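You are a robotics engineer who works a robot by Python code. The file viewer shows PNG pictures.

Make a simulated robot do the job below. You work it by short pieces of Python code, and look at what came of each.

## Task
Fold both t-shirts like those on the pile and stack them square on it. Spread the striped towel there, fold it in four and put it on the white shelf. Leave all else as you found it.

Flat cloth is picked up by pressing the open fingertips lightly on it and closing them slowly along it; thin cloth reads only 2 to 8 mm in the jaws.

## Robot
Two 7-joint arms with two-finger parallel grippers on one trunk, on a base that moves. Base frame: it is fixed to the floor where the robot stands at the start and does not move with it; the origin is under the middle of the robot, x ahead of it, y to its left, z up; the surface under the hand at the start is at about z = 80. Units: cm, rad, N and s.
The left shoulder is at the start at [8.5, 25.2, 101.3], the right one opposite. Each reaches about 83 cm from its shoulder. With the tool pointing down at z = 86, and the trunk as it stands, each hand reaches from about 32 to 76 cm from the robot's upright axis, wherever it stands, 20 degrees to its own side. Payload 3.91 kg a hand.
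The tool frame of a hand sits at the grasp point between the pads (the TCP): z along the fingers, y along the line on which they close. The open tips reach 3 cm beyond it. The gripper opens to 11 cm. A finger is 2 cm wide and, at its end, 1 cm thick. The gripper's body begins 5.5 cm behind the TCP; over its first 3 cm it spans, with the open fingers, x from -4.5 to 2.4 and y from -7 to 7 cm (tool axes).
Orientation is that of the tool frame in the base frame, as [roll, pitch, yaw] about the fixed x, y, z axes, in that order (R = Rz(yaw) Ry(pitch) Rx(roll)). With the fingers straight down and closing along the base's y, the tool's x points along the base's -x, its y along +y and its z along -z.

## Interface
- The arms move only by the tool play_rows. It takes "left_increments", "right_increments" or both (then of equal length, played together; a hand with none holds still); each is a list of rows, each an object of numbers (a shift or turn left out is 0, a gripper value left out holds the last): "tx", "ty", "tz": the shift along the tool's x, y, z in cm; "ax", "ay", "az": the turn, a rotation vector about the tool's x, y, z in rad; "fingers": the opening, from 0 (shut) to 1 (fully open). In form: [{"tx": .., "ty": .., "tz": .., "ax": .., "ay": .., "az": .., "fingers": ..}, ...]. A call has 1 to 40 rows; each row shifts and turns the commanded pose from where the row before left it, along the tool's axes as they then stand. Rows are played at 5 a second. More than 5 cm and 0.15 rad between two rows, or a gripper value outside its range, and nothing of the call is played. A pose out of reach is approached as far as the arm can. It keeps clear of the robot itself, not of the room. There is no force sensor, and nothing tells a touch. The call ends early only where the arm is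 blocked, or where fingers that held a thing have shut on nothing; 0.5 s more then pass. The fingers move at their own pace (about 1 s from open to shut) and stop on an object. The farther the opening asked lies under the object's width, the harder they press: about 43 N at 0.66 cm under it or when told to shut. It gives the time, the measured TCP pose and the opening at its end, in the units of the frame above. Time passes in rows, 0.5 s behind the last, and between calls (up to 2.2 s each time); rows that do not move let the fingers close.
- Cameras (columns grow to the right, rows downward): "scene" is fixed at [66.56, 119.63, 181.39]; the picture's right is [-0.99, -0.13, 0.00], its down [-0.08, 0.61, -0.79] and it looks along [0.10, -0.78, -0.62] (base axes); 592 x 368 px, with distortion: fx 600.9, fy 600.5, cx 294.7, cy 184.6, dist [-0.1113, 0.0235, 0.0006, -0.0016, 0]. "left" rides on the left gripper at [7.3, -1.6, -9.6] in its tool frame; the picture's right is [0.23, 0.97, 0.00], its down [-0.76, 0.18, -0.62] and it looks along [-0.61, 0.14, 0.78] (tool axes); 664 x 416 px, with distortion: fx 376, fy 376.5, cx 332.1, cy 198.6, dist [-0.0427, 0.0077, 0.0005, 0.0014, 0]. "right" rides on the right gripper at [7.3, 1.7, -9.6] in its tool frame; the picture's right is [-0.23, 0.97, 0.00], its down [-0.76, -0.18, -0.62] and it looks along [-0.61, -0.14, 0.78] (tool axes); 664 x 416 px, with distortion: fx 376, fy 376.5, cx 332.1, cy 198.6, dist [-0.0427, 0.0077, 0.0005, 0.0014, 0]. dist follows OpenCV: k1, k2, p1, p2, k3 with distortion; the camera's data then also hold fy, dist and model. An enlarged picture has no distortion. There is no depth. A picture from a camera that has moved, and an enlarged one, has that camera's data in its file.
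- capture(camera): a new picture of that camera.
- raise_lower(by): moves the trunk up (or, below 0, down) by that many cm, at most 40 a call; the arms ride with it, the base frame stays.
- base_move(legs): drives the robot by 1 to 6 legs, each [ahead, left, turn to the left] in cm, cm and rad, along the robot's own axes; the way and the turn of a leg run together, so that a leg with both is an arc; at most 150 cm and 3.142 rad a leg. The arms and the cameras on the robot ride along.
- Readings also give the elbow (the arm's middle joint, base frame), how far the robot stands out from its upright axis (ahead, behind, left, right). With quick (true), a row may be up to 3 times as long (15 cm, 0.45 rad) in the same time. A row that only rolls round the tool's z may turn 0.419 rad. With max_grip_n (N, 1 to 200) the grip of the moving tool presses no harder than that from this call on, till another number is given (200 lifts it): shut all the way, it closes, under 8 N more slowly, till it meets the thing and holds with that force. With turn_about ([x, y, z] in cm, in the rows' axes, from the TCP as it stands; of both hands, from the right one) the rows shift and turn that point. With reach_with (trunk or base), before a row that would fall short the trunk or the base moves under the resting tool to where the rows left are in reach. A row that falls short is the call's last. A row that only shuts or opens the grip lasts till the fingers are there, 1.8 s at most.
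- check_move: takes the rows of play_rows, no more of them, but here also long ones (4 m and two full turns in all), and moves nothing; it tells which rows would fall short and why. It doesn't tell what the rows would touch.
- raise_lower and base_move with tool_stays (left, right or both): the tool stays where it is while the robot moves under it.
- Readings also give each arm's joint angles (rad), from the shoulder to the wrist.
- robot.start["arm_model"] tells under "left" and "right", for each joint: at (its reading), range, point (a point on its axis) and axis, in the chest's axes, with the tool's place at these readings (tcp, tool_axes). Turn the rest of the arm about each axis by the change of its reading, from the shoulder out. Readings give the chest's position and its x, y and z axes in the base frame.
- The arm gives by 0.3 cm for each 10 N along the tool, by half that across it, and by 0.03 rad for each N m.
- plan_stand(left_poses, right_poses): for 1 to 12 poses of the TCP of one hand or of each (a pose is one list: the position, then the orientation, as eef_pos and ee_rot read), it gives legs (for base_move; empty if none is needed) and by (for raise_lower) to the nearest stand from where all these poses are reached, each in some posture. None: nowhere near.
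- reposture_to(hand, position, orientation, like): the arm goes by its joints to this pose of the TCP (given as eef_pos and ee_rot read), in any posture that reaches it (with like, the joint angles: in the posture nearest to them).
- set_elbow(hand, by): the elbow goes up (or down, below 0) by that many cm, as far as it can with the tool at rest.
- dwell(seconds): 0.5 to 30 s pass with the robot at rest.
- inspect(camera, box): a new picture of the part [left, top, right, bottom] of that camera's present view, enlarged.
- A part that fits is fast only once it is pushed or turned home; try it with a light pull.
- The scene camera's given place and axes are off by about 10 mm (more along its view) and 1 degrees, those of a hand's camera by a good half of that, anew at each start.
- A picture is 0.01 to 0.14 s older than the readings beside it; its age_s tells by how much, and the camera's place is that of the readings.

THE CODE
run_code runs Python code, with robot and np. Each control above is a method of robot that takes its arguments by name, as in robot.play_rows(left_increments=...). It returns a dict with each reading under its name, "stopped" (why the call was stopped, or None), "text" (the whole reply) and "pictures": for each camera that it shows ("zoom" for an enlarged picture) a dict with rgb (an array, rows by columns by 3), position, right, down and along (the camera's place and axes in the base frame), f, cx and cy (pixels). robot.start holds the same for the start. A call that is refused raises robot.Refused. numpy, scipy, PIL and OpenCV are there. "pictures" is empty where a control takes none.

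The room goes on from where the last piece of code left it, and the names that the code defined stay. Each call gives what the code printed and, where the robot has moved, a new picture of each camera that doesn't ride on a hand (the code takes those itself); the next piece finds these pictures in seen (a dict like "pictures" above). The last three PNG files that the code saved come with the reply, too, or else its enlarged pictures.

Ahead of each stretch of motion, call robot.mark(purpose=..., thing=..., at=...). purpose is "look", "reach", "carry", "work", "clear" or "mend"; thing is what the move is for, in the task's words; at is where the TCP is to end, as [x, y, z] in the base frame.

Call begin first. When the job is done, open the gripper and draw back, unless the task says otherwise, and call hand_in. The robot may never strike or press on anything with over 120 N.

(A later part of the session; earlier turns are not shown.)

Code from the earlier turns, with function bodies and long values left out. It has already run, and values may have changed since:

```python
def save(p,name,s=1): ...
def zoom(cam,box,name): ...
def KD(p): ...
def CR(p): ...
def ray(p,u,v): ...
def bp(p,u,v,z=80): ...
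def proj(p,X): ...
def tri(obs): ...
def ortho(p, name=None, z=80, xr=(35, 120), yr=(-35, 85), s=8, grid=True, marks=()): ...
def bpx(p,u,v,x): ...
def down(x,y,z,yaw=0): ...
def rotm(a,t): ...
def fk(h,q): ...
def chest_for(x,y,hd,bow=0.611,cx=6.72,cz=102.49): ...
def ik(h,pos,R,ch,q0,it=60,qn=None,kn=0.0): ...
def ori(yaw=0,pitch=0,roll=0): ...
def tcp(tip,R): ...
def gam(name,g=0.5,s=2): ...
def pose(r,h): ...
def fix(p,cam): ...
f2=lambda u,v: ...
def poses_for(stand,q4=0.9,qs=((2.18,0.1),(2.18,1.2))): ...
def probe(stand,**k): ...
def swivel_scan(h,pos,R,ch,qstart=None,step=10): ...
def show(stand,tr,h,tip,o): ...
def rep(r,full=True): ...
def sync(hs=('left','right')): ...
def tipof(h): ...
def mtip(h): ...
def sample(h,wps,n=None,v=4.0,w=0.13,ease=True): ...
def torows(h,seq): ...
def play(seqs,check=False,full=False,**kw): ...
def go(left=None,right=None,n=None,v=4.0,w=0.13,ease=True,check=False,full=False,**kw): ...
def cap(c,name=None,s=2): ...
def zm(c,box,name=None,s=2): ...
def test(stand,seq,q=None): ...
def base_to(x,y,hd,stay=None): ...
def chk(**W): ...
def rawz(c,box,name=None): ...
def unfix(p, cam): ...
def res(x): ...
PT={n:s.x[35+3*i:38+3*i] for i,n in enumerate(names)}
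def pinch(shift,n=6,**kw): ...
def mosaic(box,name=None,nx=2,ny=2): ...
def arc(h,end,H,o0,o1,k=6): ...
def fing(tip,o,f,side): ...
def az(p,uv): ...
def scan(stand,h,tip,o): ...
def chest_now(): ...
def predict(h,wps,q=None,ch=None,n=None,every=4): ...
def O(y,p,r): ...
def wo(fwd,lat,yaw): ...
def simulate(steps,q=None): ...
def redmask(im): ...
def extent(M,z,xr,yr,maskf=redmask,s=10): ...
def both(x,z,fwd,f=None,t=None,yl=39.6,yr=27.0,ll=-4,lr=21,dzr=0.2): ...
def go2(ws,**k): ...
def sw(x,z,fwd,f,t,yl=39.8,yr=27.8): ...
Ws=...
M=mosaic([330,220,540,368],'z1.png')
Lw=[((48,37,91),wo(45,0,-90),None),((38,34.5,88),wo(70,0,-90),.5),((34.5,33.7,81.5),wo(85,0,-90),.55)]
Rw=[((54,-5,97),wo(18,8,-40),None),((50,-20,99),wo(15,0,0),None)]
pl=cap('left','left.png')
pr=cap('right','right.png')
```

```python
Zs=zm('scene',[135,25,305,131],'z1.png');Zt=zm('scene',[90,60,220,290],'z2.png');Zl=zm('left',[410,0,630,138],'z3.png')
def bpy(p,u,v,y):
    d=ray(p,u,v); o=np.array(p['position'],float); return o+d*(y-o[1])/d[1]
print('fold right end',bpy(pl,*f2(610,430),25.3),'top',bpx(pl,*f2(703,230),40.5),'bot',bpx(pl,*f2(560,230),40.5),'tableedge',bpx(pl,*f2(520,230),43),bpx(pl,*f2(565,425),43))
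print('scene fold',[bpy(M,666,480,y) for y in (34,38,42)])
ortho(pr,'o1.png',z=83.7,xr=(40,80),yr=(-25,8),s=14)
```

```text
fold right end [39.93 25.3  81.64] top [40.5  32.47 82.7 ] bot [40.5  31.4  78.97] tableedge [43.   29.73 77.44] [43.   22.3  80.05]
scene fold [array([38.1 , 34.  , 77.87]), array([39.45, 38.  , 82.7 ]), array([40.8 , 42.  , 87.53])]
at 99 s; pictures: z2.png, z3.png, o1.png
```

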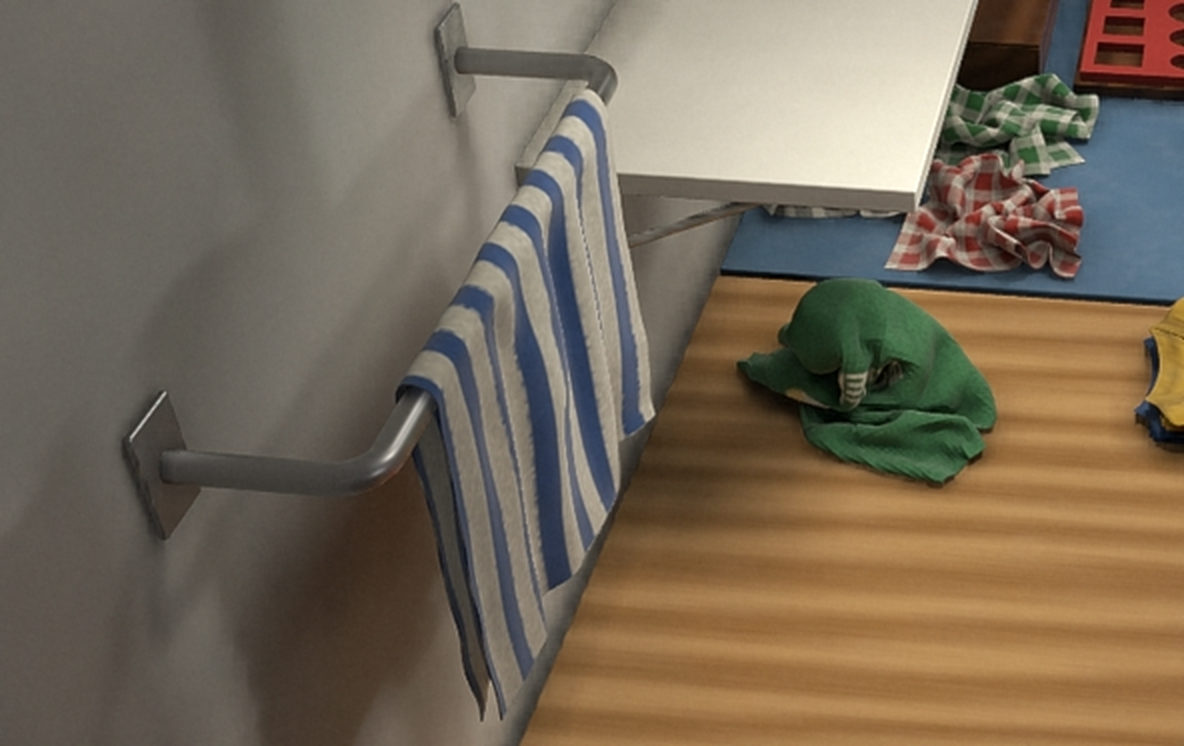

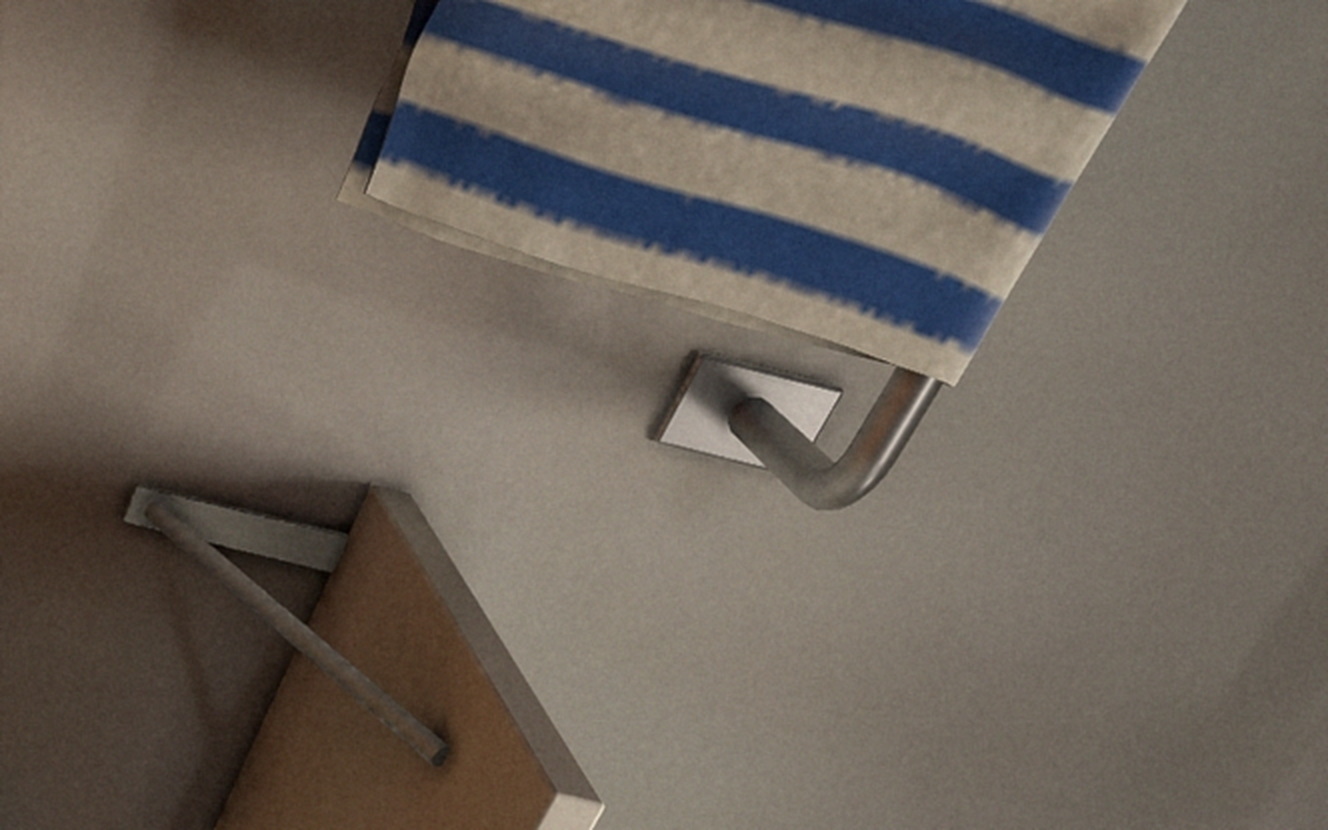

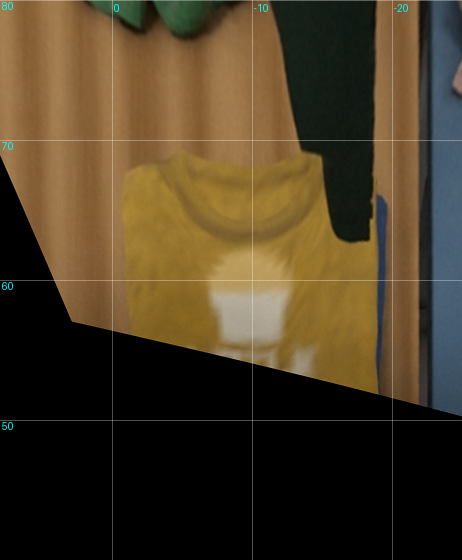

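```python
for n,a,b in [('shelfFL',(915,193),(604,803)),('shelfBL',(516,166),(408,493)),('towBR',(655,412),(366,192)),('towTR',(588,90),(953,384)),('plate',(460,60),(750,412)),('railc',(607,72),(835,487))]:
    X,e=tri([(Zt,*f2(*a)),(Zl,*f2(*b))]);PT[n]=X;print(n,X,np.round(e,2))
print('towBL',[bpx(Zt,*f2(502,718),x) for x in (101,102,103)],'towTL',bp(Zt,*f2(410,378),PT['towTR'][2]))
S=cap('scene');print('shelfFR',bp(S,732/2.5,108/2.5,PT['shelfFL'][2]))
go(left=[((42.3,33.7,81.0),wo(88,0,-90),.55)],n=6)
pl=cap('left','z1.png')
```

```text
shelfFL [ 84.82  16.26 115.16] [0.09 0.09]
shelfBL [111.29  16.14 114.96] [0.06 0.06]
towBR [ 99.93  28.03 104.81] [0.07 0.07]
towTR [101.6   27.14 127.24] [0.08 0.08]
plate [110.95  22.54 126.  ] [0.1 0.1]
railc [102.    22.76 125.88] [0.19 0.19]
towBL [array([101.  ,  54.42, 105.13]), array([102.  ,  52.52, 102.91]), array([103.  ,  50.61, 100.68])] towTL [101.93  53.91 127.24]
shelfFR [ 84.69 -19.37 115.16]
l tcp [39.38, 33.74, 81.13] open 6.14 elb [-5.3, 44.4, 95.31] 
r tcp [49.28, -19.98, 101.92] open 3.26 elb [36.7, -49.79, 121.52]
at 100 s; pictures: scene, z1.png
```

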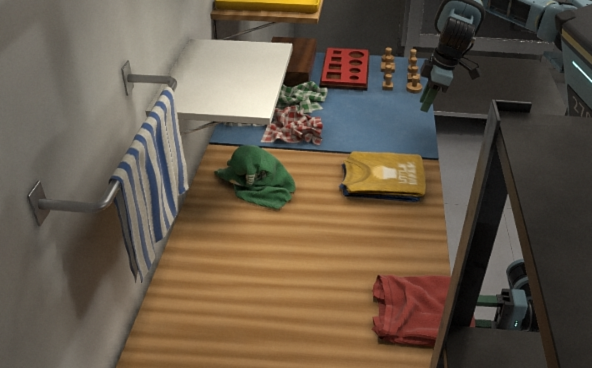

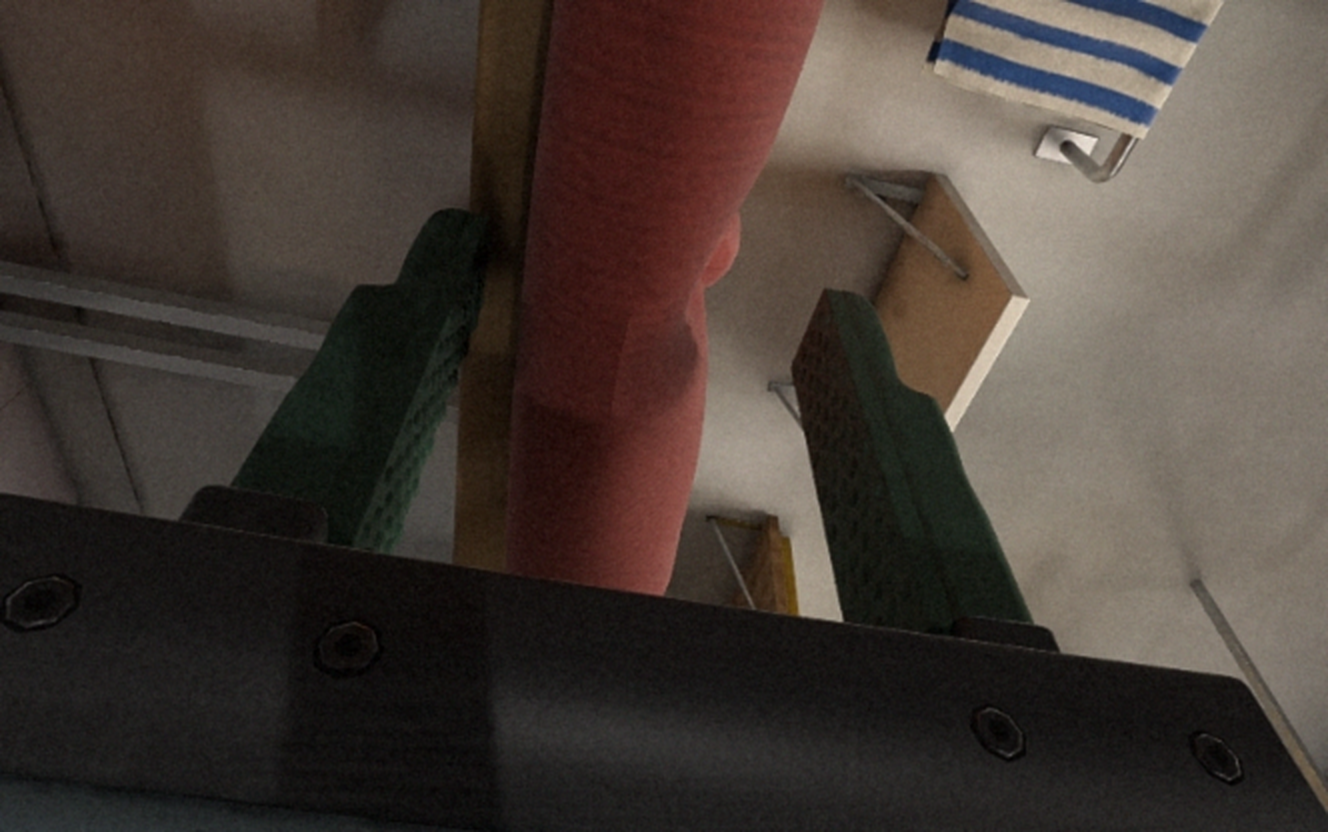

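```python
robot.mark(purpose='carry',thing='folded red t-shirt, to the pile',at=[54,30,108])
go(left=[((42.3,33.7,81.0),None,0)],n=5)
go(left=[((42.3,33.7,81.0),None,0)],n=2)
Lw=[((43.5,33.7,88),wo(72,0,-90),None),((48,33.7,95.5),wo(45,0,-90),None),((54,33.7,101),wo(20,0,-90),None),((56,32,106),wo(8,0,-90),None)]
predict('left',Lw,every=3)
go(left=Lw,full=True,n=18)
M=mosaic([300,100,500,368],'z1.png');pl=cap('left','left.png')
```

```text
l tcp [39.37, 33.74, 81.12] open 0.79 elb [-5.3, 44.4, 95.31] 
r tcp [49.27, -19.98, 101.92] open 3.26 elb [36.7, -49.79, 121.52] 
l tcp [39.37, 33.74, 81.12] open 0.79 elb [-5.3, 44.4, 95.31] 
r tcp [49.27, -19.98, 101.92] open 3.26 elb [36.7, -49.79, 121.52] 
l 2 tip [43. 34. 87.] elb [ -3.  50. 101.] wr [22. 34. 93.] q [ 0.31  1.03 -0.66  2.17 -0.61 -0.63 -0.09] 
l 5 tip [46. 34. 93.] elb [  4.  53. 106.] wr [ 28.  34. 106.] q [ 0.84  1.13 -0.85  2.29  0.31 -0.96 -0.56] 
l 8 tip [50. 34. 98.] elb [ 14.  51. 108.] wr [ 38.  34. 116.] q [ 1.27  0.93 -0.89  2.05  0.9  -1.39 -0.87] 
l 11 tip [ 55.  34. 102.] elb [ 23.  47. 112.] wr [ 48.  34. 123.] q [ 1.56  0.67 -0.93  1.63  1.13 -1.73 -1.03] 
l 13 tip [ 56.  32. 106.] elb [ 27.  43. 115.] wr [ 53.  32. 128.] q [ 1.71  0.53 -0.96  1.4   1.21 -1.9  -1.08] 
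l tcp [55.51, 31.99, 109.02] open 0.55 elb [26.8, 44.1, 116.5] q [1.763, 0.557, -1.056, 1.403, 1.272, -1.845, -1.056]
r tcp [49.26, -19.97, 101.92] open 3.26 elb [36.7, -49.79, 121.52] q [2.033, 1.084, -1.682, 2.281, -1.798, 1.492, -1.707]
t 117.1 base [2.41, -3.07, 0.228] chest [5.3, -2.45, 120.39] [0.9162, 0.2102, -0.3412] out [64.0, 28.0, 49.0, 60.0] [-45.4, 6.0]
at 119 s; pictures: scene, z1.png, left.png
```

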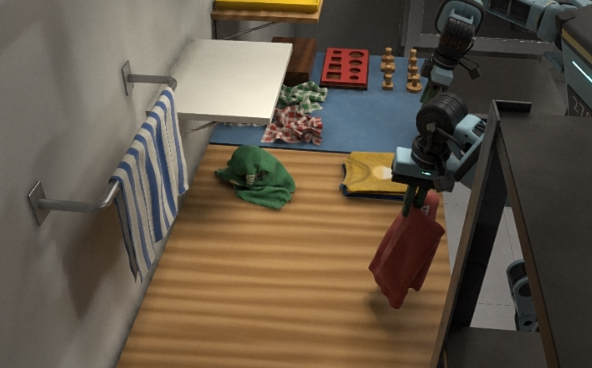

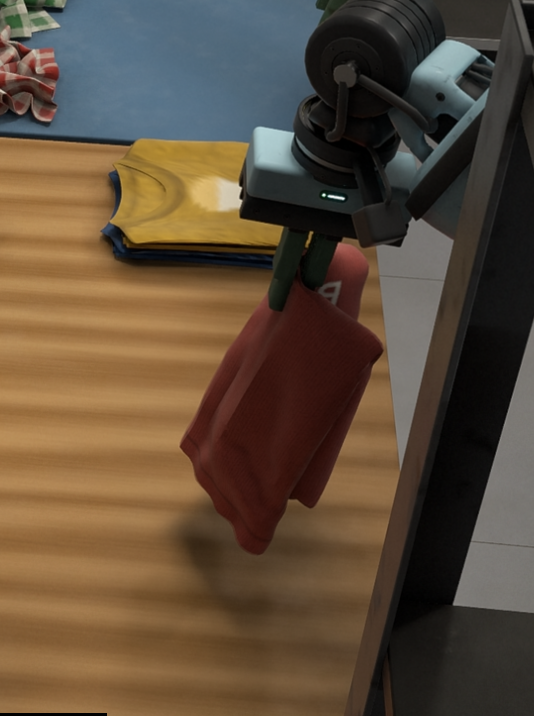

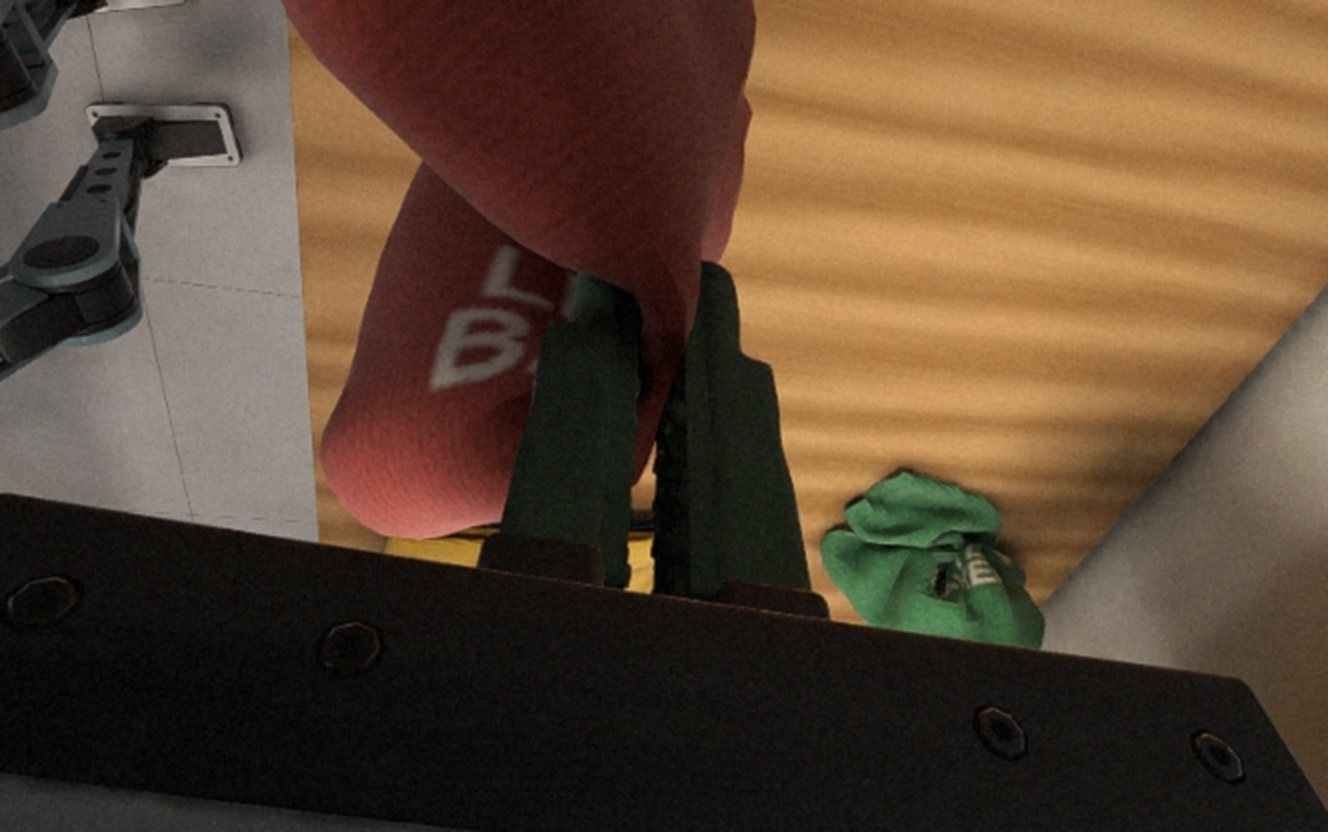

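```python
robot.mark(purpose='carry',thing='folded red t-shirt, to the pile',at=[68,-9.6,107])
base_to(6,-18,0)
t0=tipof('left');print(t0)
Lw=[((65,-2,105.5),wo(12,0,0),None),((68.5,-9.6,104.5),wo(16,0,90),None)]
predict('left',Lw,every=4)
go(left=Lw,full=True,w=0.16)
M=mosaic([290,60,450,220],'z1.png');pl=cap('left','left.png')
```

```text
l tcp [65.52, 4.62, 108.97] open 0.55 elb [40.09, 22.69, 116.51] q [1.763, 0.553, -1.056, 1.395, 1.274, -1.848, -1.058]
r tcp [48.05, -44.7, 101.9] open 3.26 elb [29.31, -71.11, 121.51] q [2.033, 1.084, -1.682, 2.281, -1.798, 1.492, -1.707]
t 121.2 base [6.56, -18.01, 0.003] chest [8.95, -18.03, 120.4] [0.94, 0.006, -0.3413] out [65.0, 28.0, 49.0, 60.0] [-45.4, 6.0]
[ 65.92   4.54 106.  ]
l 3 tip [ 66.   4. 106.] elb [ 40.  22. 116.] wr [ 62.   4. 128.] q [ 1.74  0.54 -1.03  1.43  1.25 -1.86 -0.73] 
l 7 tip [ 65.   2. 106.] elb [ 40.  22. 115.] wr [ 62.   3. 128.] q [ 1.71  0.52 -1.    1.46  1.22 -1.87 -0.31] 
l 11 tip [ 65.   1. 106.] elb [ 41.  21. 114.] wr [ 61.   1. 127.] q [ 1.68  0.48 -0.96  1.49  1.16 -1.89  0.17] 
l 15 tip [ 65.  -1. 106.] elb [ 41.  19. 113.] wr [ 60.  -1. 127.] q [ 1.66  0.42 -0.93  1.49  1.09 -1.93  0.67] 
l 19 tip [ 65.  -3. 105.] elb [ 42.  17. 112.] wr [ 60.  -3. 127.] q [ 1.62  0.35 -0.88  1.48  1.01 -1.95  1.16] 
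l 23 tip [ 66.  -6. 105.] elb [ 42.  14. 111.] wr [ 61.  -5. 126.] q [ 1.59  0.27 -0.83  1.45  0.91 -1.96  1.59] 
l 27 tip [ 67.  -8. 105.] elb [ 43.  12. 111.] wr [ 61.  -7. 126.] q [ 1.58  0.19 -0.79  1.38  0.81 -1.96  1.96] 
l 31 tip [ 68.  -9. 105.] elb [ 43.   9. 110.] wr [ 62.  -9. 126.] q [ 1.57  0.11 -0.76  1.31  0.71 -1.95  2.25] 
l 32 tip [ 68. -10. 105.] elb [ 43.   9. 110.] wr [ 62. -10. 126.] q [ 1.57  0.1  -0.75  1.29  0.7  -1.95  2.3 ] 
l tcp [67.79, -9.59, 107.42] open 0.55 elb [43.31, 11.91, 114.5] q [1.714, 0.213, -1.028, 1.288, 0.986, -1.799, 2.438]
r tcp [48.05, -44.68, 101.91] open 3.26 elb [29.31, -71.11, 121.51] q [2.033, 1.084, -1.682, 2.281, -1.798, 1.492, -1.707]
t 127.8 base [6.56, -18.02, 0.003] chest [8.95, -18.01, 120.41] [0.94, 0.0059, -0.3411] out [66.0, 28.0, 38.0, 60.0] [-45.4, 6.0]
  dev left [0.12 0.01 0.04]
at 129 s; pictures: scene, z1.png, left.png
```

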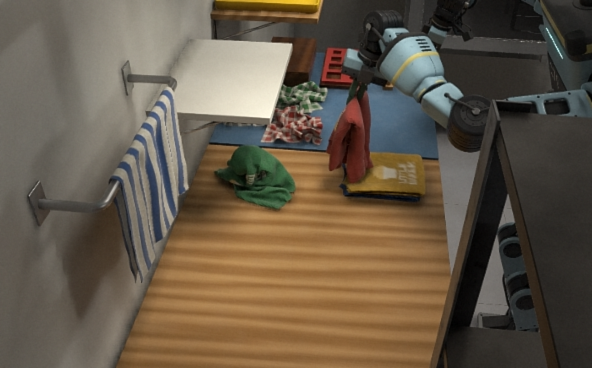

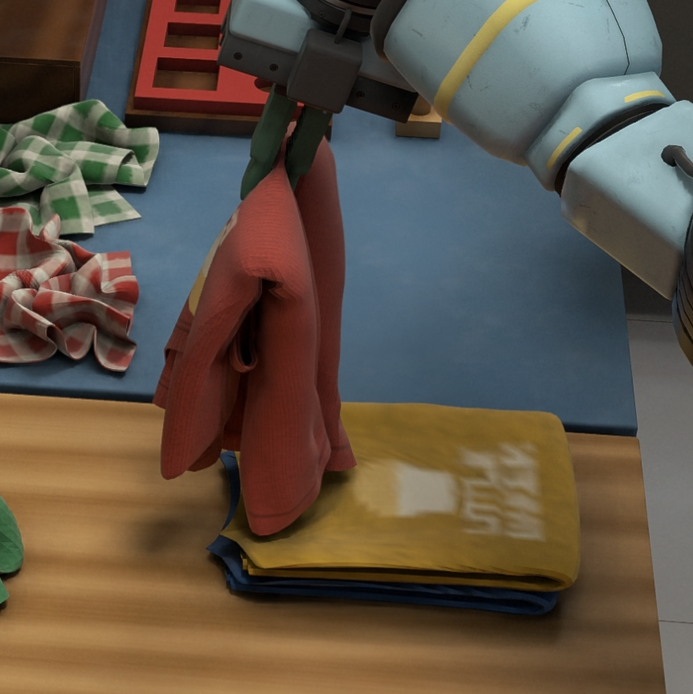

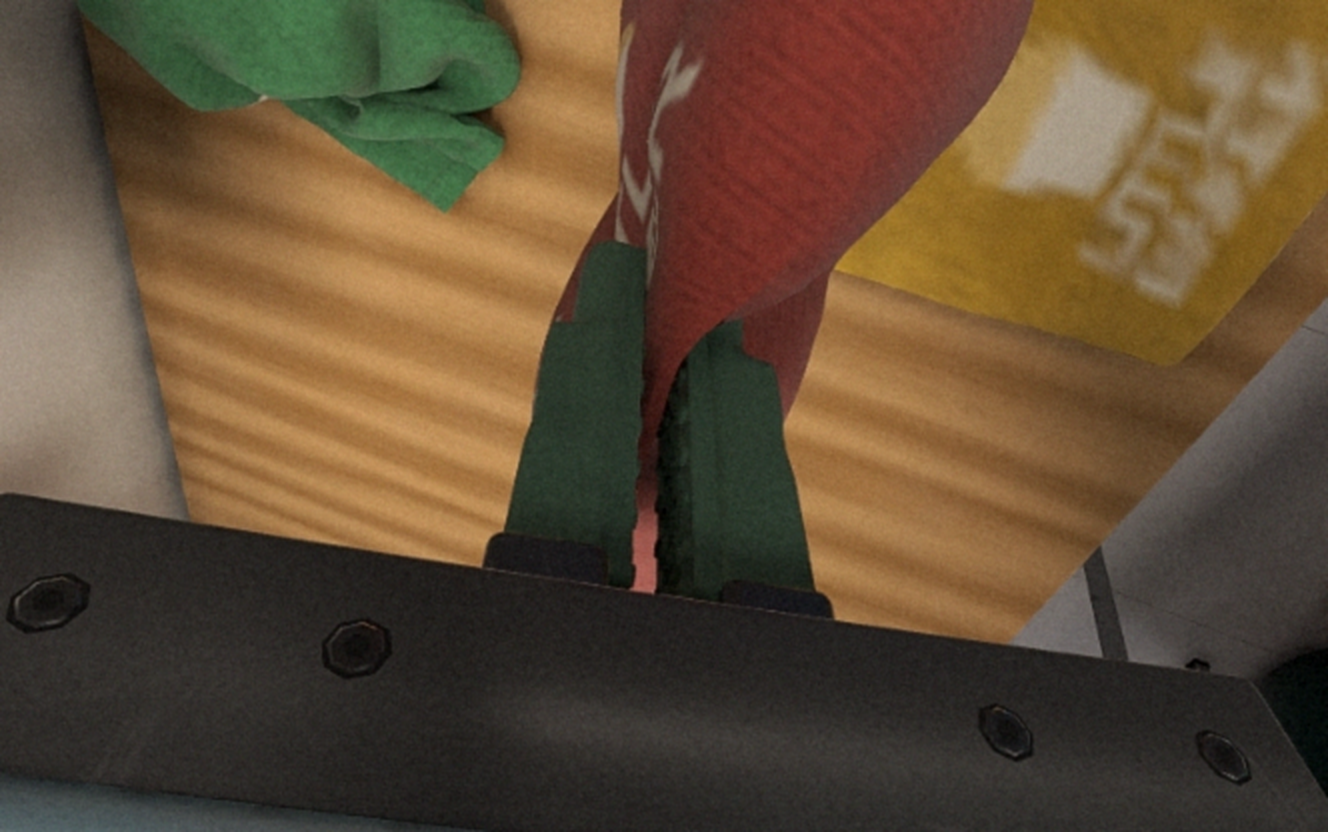

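```python
for n,uv,ys in [('hemL',(270,535),(-4,-2,0)),('hemR',(356,466),(-18,-16,-14,-12)),('chestL',(170,477),(-4,-2,0)),('chestR',(155,402),(-18,-15,-10)),('foldL',(262,280),(-3,-1))]:
    print(n,[bpy(M,*uv,y) for y in ys])
Zq=zm('scene',[315,120,395,195],'z1.png')
print(bp(pl,*f2(1172,365),83.3),bp(pl,*f2(835,271),83.6),bp(pl,*f2(1326,195),83.3))
```

```text
hemL [array([66.81, -4.  , 84.01]), array([66.81, -2.  , 85.58]), array([66.81,  0.  , 87.15])]
hemR [array([ 61.51, -18.  ,  79.39]), array([ 61.59, -16.  ,  80.87]), array([ 61.67, -14.  ,  82.35]), array([ 61.74, -12.  ,  83.83])]
chestL [array([73.08, -4.  , 87.84]), array([72.98, -2.  , 89.35]), array([72.88, -0.  , 90.86])]
chestR [array([ 75.02, -18.  ,  83.35]), array([ 74.84, -15.  ,  85.48]), array([ 74.54, -10.  ,  89.03])]
foldL [array([ 68.41,  -3.  , 102.94]), array([ 68.39,  -1.  , 104.21])]
[48.07 -3.09 83.3 ] [63.79 -1.88 83.6 ] [ 47.54 -11.77  83.3 ]
at 129 s; pictures: z1.png
```

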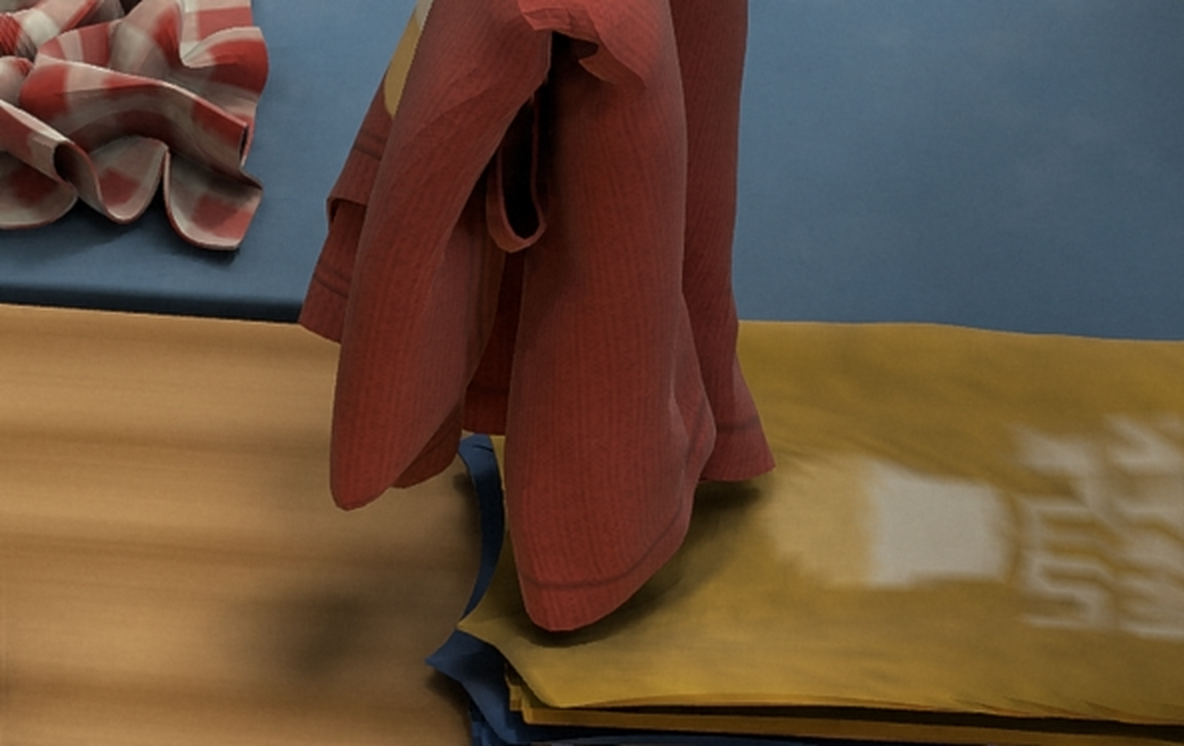

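```python
Lw=[((66,-9.6,107),wo(2,0,90),None),((65,-9.6,107),wo(-14,0,90),None)]
Rw=[((48,-36,99),ori(42,38,0),None)]
predict('left',Lw,every=2);predict('right',Rw)
go(left=Lw,right=Rw,check=True)
```

```text
l 1 tip [ 67. -10. 107.] elb [ 44.  10. 116.] wr [ 64. -10. 128.] q [ 1.77  0.16 -0.99  1.18  1.09 -1.93  2.41] 
l 3 tip [ 65. -10. 107.] elb [ 44.   8. 119.] wr [ 67. -10. 129.] q [ 1.86  0.11 -1.08  0.94  1.29 -1.98  2.35] 
l 5 tip [ 65. -10. 107.] elb [ 44.   5. 122.] wr [ 70. -10. 128.] q [ 1.97  0.02 -1.27  0.65  1.51 -1.99  2.23] 
r 3 tip [ 48. -41.  99.] elb [ 28. -72. 121.] wr [ 40. -44. 119.] q [ 2.    1.14 -1.69  2.4  -1.94  1.31 -1.95] 
r 7 tip [ 48. -37.  99.] elb [ 26. -73. 120.] wr [ 38. -45. 117.] q [ 1.95  1.2  -1.71  2.46 -2.06  1.03 -2.31] 
r 9 tip [ 48. -36.  99.] elb [ 26. -73. 119.] wr [ 38. -45. 116.] q [ 1.93  1.21 -1.72  2.46 -2.07  0.92 -2.47] 
check: every row is in reach
at 129 s; pictures: scene
```

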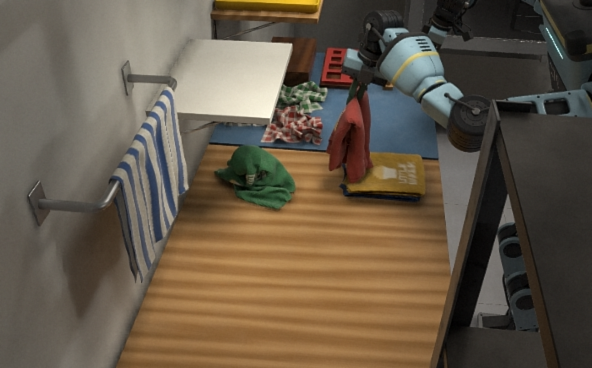

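```python
go(left=Lw,right=Rw,full=True,n=10)
M=mosaic([310,60,420,200],'z1.png');pr=cap('right','right.png');pl=cap('left','left.png',1)
```

```text
l tcp [65.81, -9.63, 109.93] open 0.53 elb [43.99, 5.0, 122.0] q [1.963, 0.014, -1.237, 0.646, 1.475, -2.0, 2.224]
r tcp [46.63, -37.22, 101.46] open 3.26 elb [25.6, -73.28, 119.19] q [1.92, 1.215, -1.7, 2.461, -2.07, 0.93, -2.466]
t 131.8 base [6.56, -18.02, 0.003] chest [8.99, -18.01, 120.3] [0.9393, 0.0059, -0.3432] out [70.0, 28.0, 32.0, 62.0] [-45.4, 6.0]
at 133 s; pictures: scene, z1.png, right.png, left.png
```

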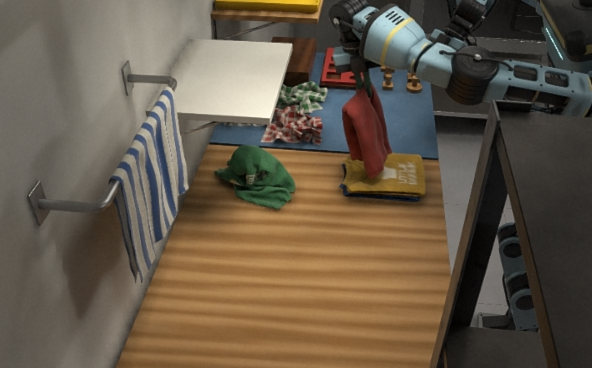

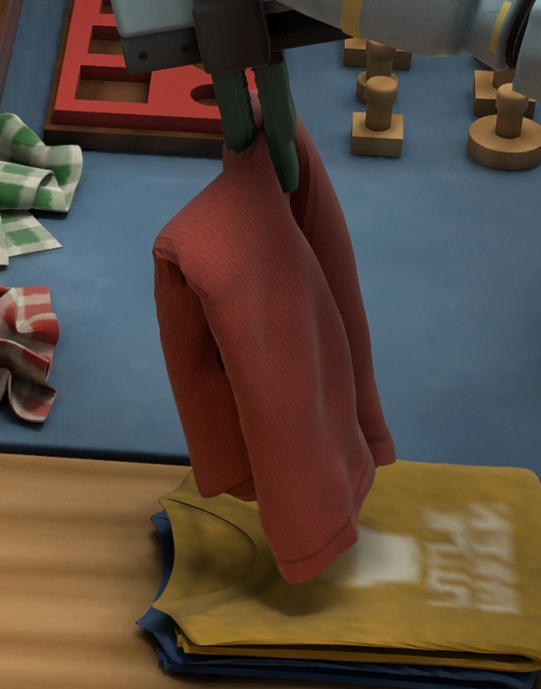

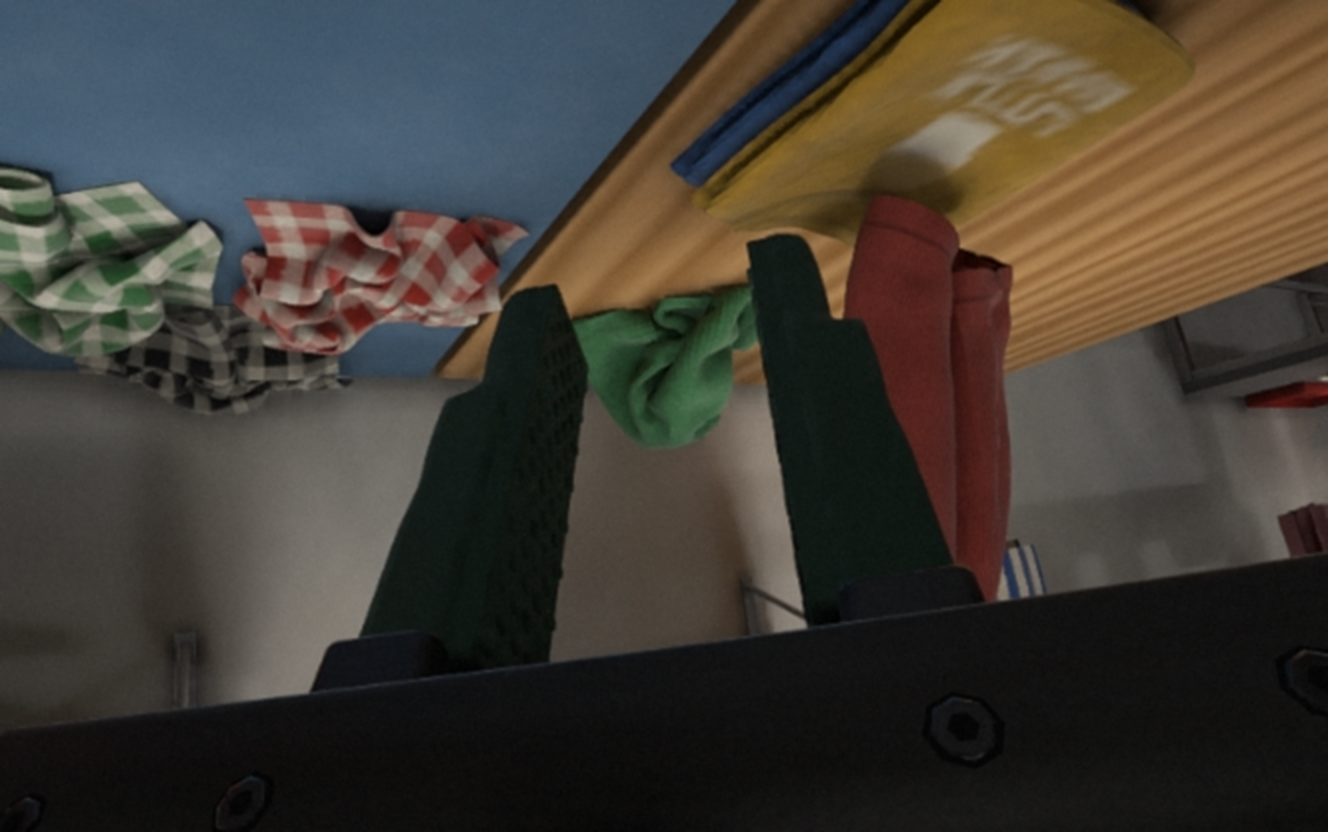

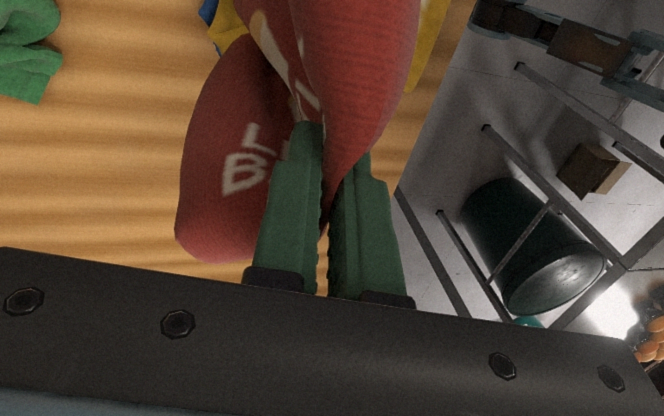

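```python
base_to(13.5,-18,0)
YP=-9.9
def lp(x,z,fwd,f=None,t=None): 
    a=((x,YP,z),wo(fwd,0,90),f);return a+(t,) if t else a
path=[lp(75,104.5,-2),lp(74.5,102.5,0),lp(69,102.3,0),lp(63,100,2),lp(58.5,96.3,10),lp(54.5,92,25),lp(52.3,88.5,45),lp(51.3,86.3,62)]
predict('left',path,every=3)
chk(left=[(p[0],p[1]) for p in path])
```

```text
l tcp [72.69, -9.84, 110.03] open 0.53 elb [51.01, 4.89, 121.99] q [1.963, 0.014, -1.236, 0.646, 1.475, -2.002, 2.224]
r tcp [53.41, -37.35, 101.44] open 3.26 elb [32.3, -73.3, 119.19] q [1.918, 1.215, -1.702, 2.461, -2.07, 0.93, -2.464]
t 134.4 base [12.94, -18.08, 0.002] chest [15.87, -17.99, 120.32] [0.9395, 0.0024, -0.3425] out [70.0, 28.0, 32.0, 62.0] [-45.3, 6.1]
l 2 tip [ 75. -10. 103.] elb [ 51.   9. 119.] wr [ 75. -10. 125.] q [ 1.89  0.12 -1.27  0.91  1.37 -1.79  2.32] 
l 5 tip [ 65. -10. 101.] elb [ 50.  16. 116.] wr [ 65. -10. 123.] q [ 1.77  0.35 -1.25  1.53  1.39 -1.82  2.7 ] 
l 8 tip [ 57. -10.  95.] elb [ 45.  18. 104.] wr [ 51. -10. 116.] q [ 1.37  0.41 -1.09  2.08  0.92 -1.95  2.92] 
l 11 tip [ 53. -10.  90.] elb [40. 19. 98.] wr [ 40. -10. 108.] q [ 1.11  0.45 -1.27  2.34  0.28 -1.92  2.96] 
l 14 tip [ 52. -10.  87.] elb [35. 20. 94.] wr [ 34. -10. 100.] q [ 0.94  0.49 -1.46  2.34 -0.3  -1.81  2.96] 
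l 16 tip [ 51. -10.  86.] elb [32. 21. 93.] wr [ 32. -10.  97.] q [ 0.83  0.5  -1.5   2.29 -0.57 -1.72  2.97] 
every row is in reach
at 135 s; pictures: scene
```

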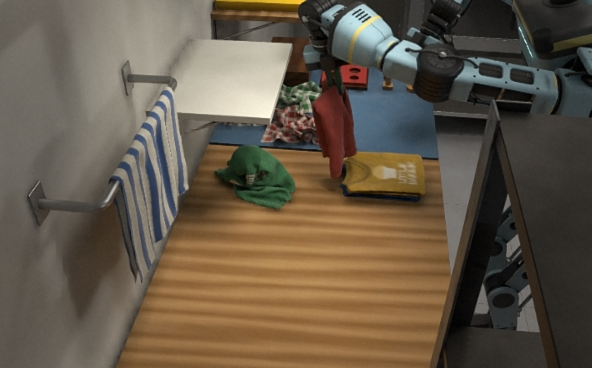

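```python
YP=-10.2
robot.mark(purpose='carry',thing='folded red t-shirt, onto the pile',at=[48.7,-10.2,87.7])
go(left=[lp(75,104.8,-4),lp(74.5,102.5,-2),lp(69,102.3,-2),lp(63.5,100.3,0)],v=2.2)
M=mosaic([300,80,440,215],'z1.png');pr=cap('right','right.png');pl=cap('left','left.png',1)
```

```text
l tcp [63.6, -10.21, 103.25] open 0.53 elb [49.72, 16.59, 116.01] 
r tcp [53.51, -37.34, 101.41] open 3.26 elb [32.4, -73.3, 119.19]
at 139 s; pictures: scene, z1.png, right.png, left.png
```

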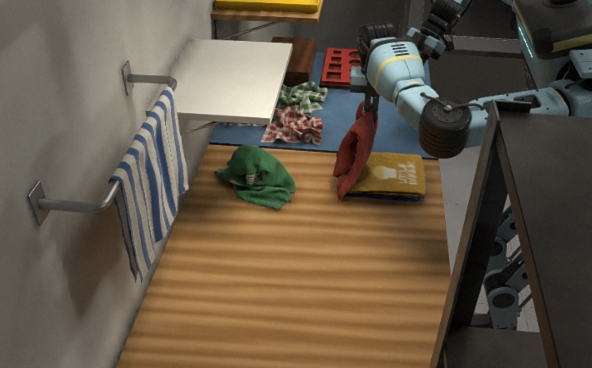

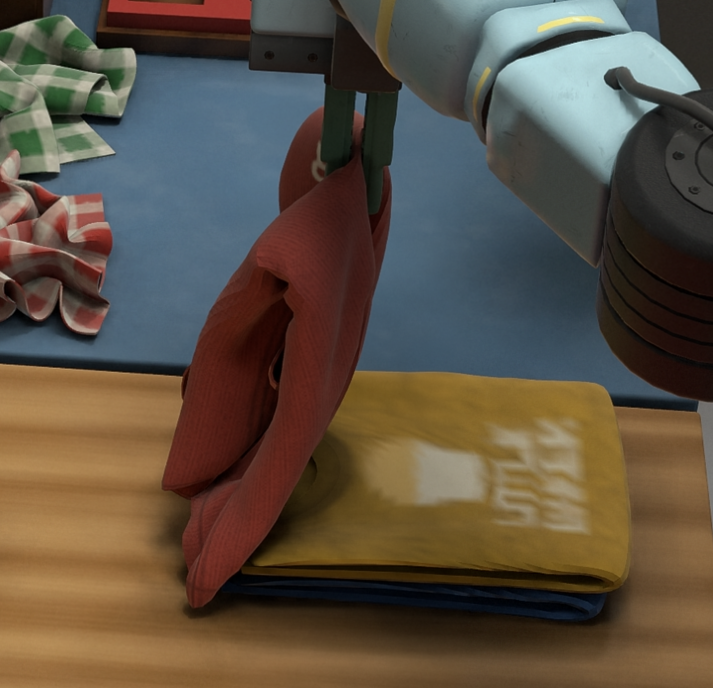

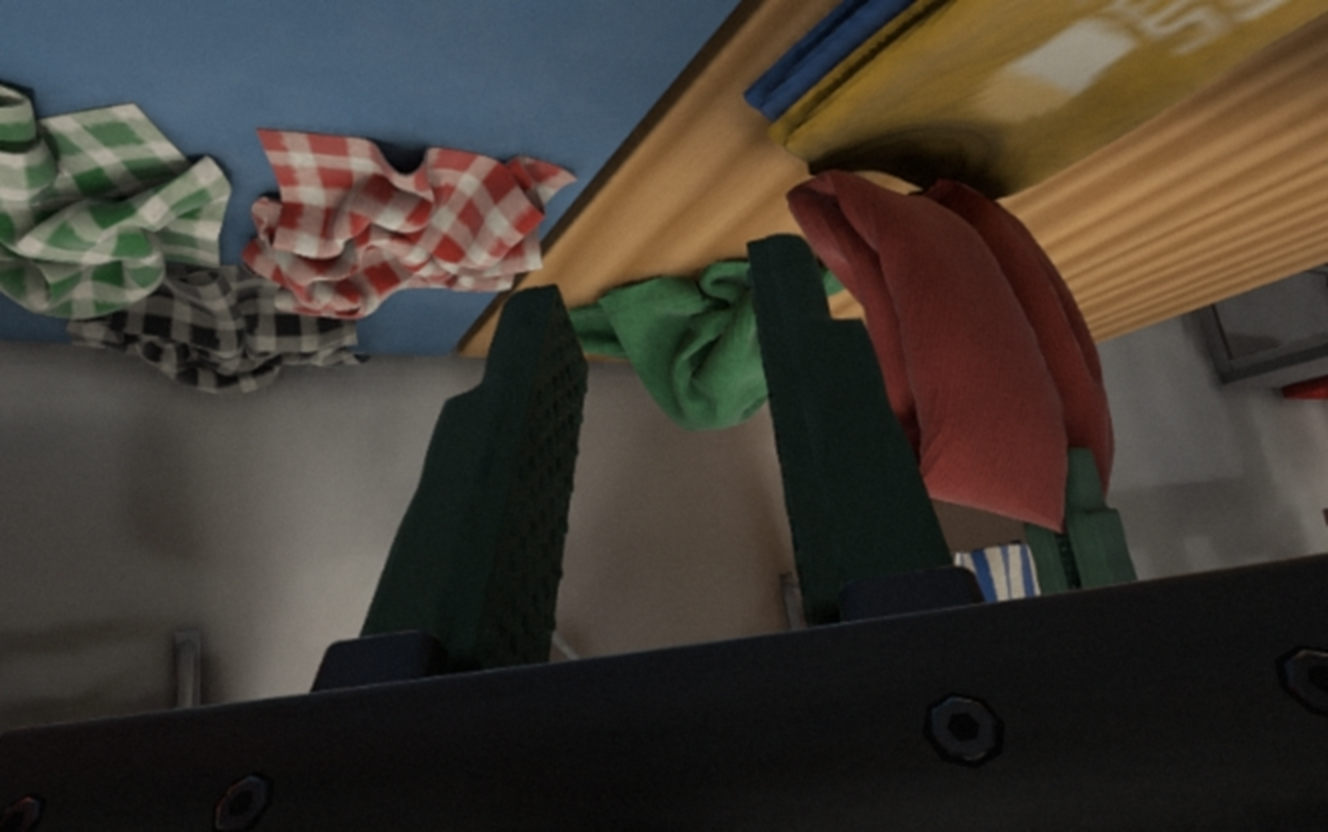

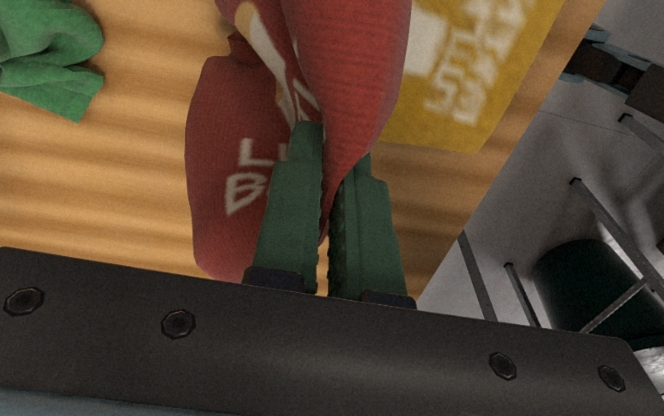

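```python
go(left=[lp(58.5,96.3,10),lp(54.5,92,25),lp(52.3,88.8,45),lp(51.5,86.6,62)],v=2.2,w=0.11,full=True)
M=mosaic([320,120,450,215],'z1.png');pr=cap('right','right.png');pl=cap('left','left.png')
```

```text
l tcp [48.92, -10.19, 88.0] open 0.53 elb [33.3, 20.4, 93.1] q [0.876, 0.494, -1.532, 2.288, -0.541, -1.747, 2.993]
r tcp [53.5, -37.35, 101.41] open 3.26 elb [32.4, -73.3, 119.19] q [1.918, 1.215, -1.702, 2.461, -2.072, 0.93, -2.464]
t 142.2 base [12.96, -18.08, 0.002] chest [15.93, -17.96, 120.33] [0.9394, 0.0024, -0.3427] out [44.0, 28.0, 45.0, 62.0] [-45.3, 6.1]
at 143 s; pictures: scene, z1.png, right.png, left.png
```

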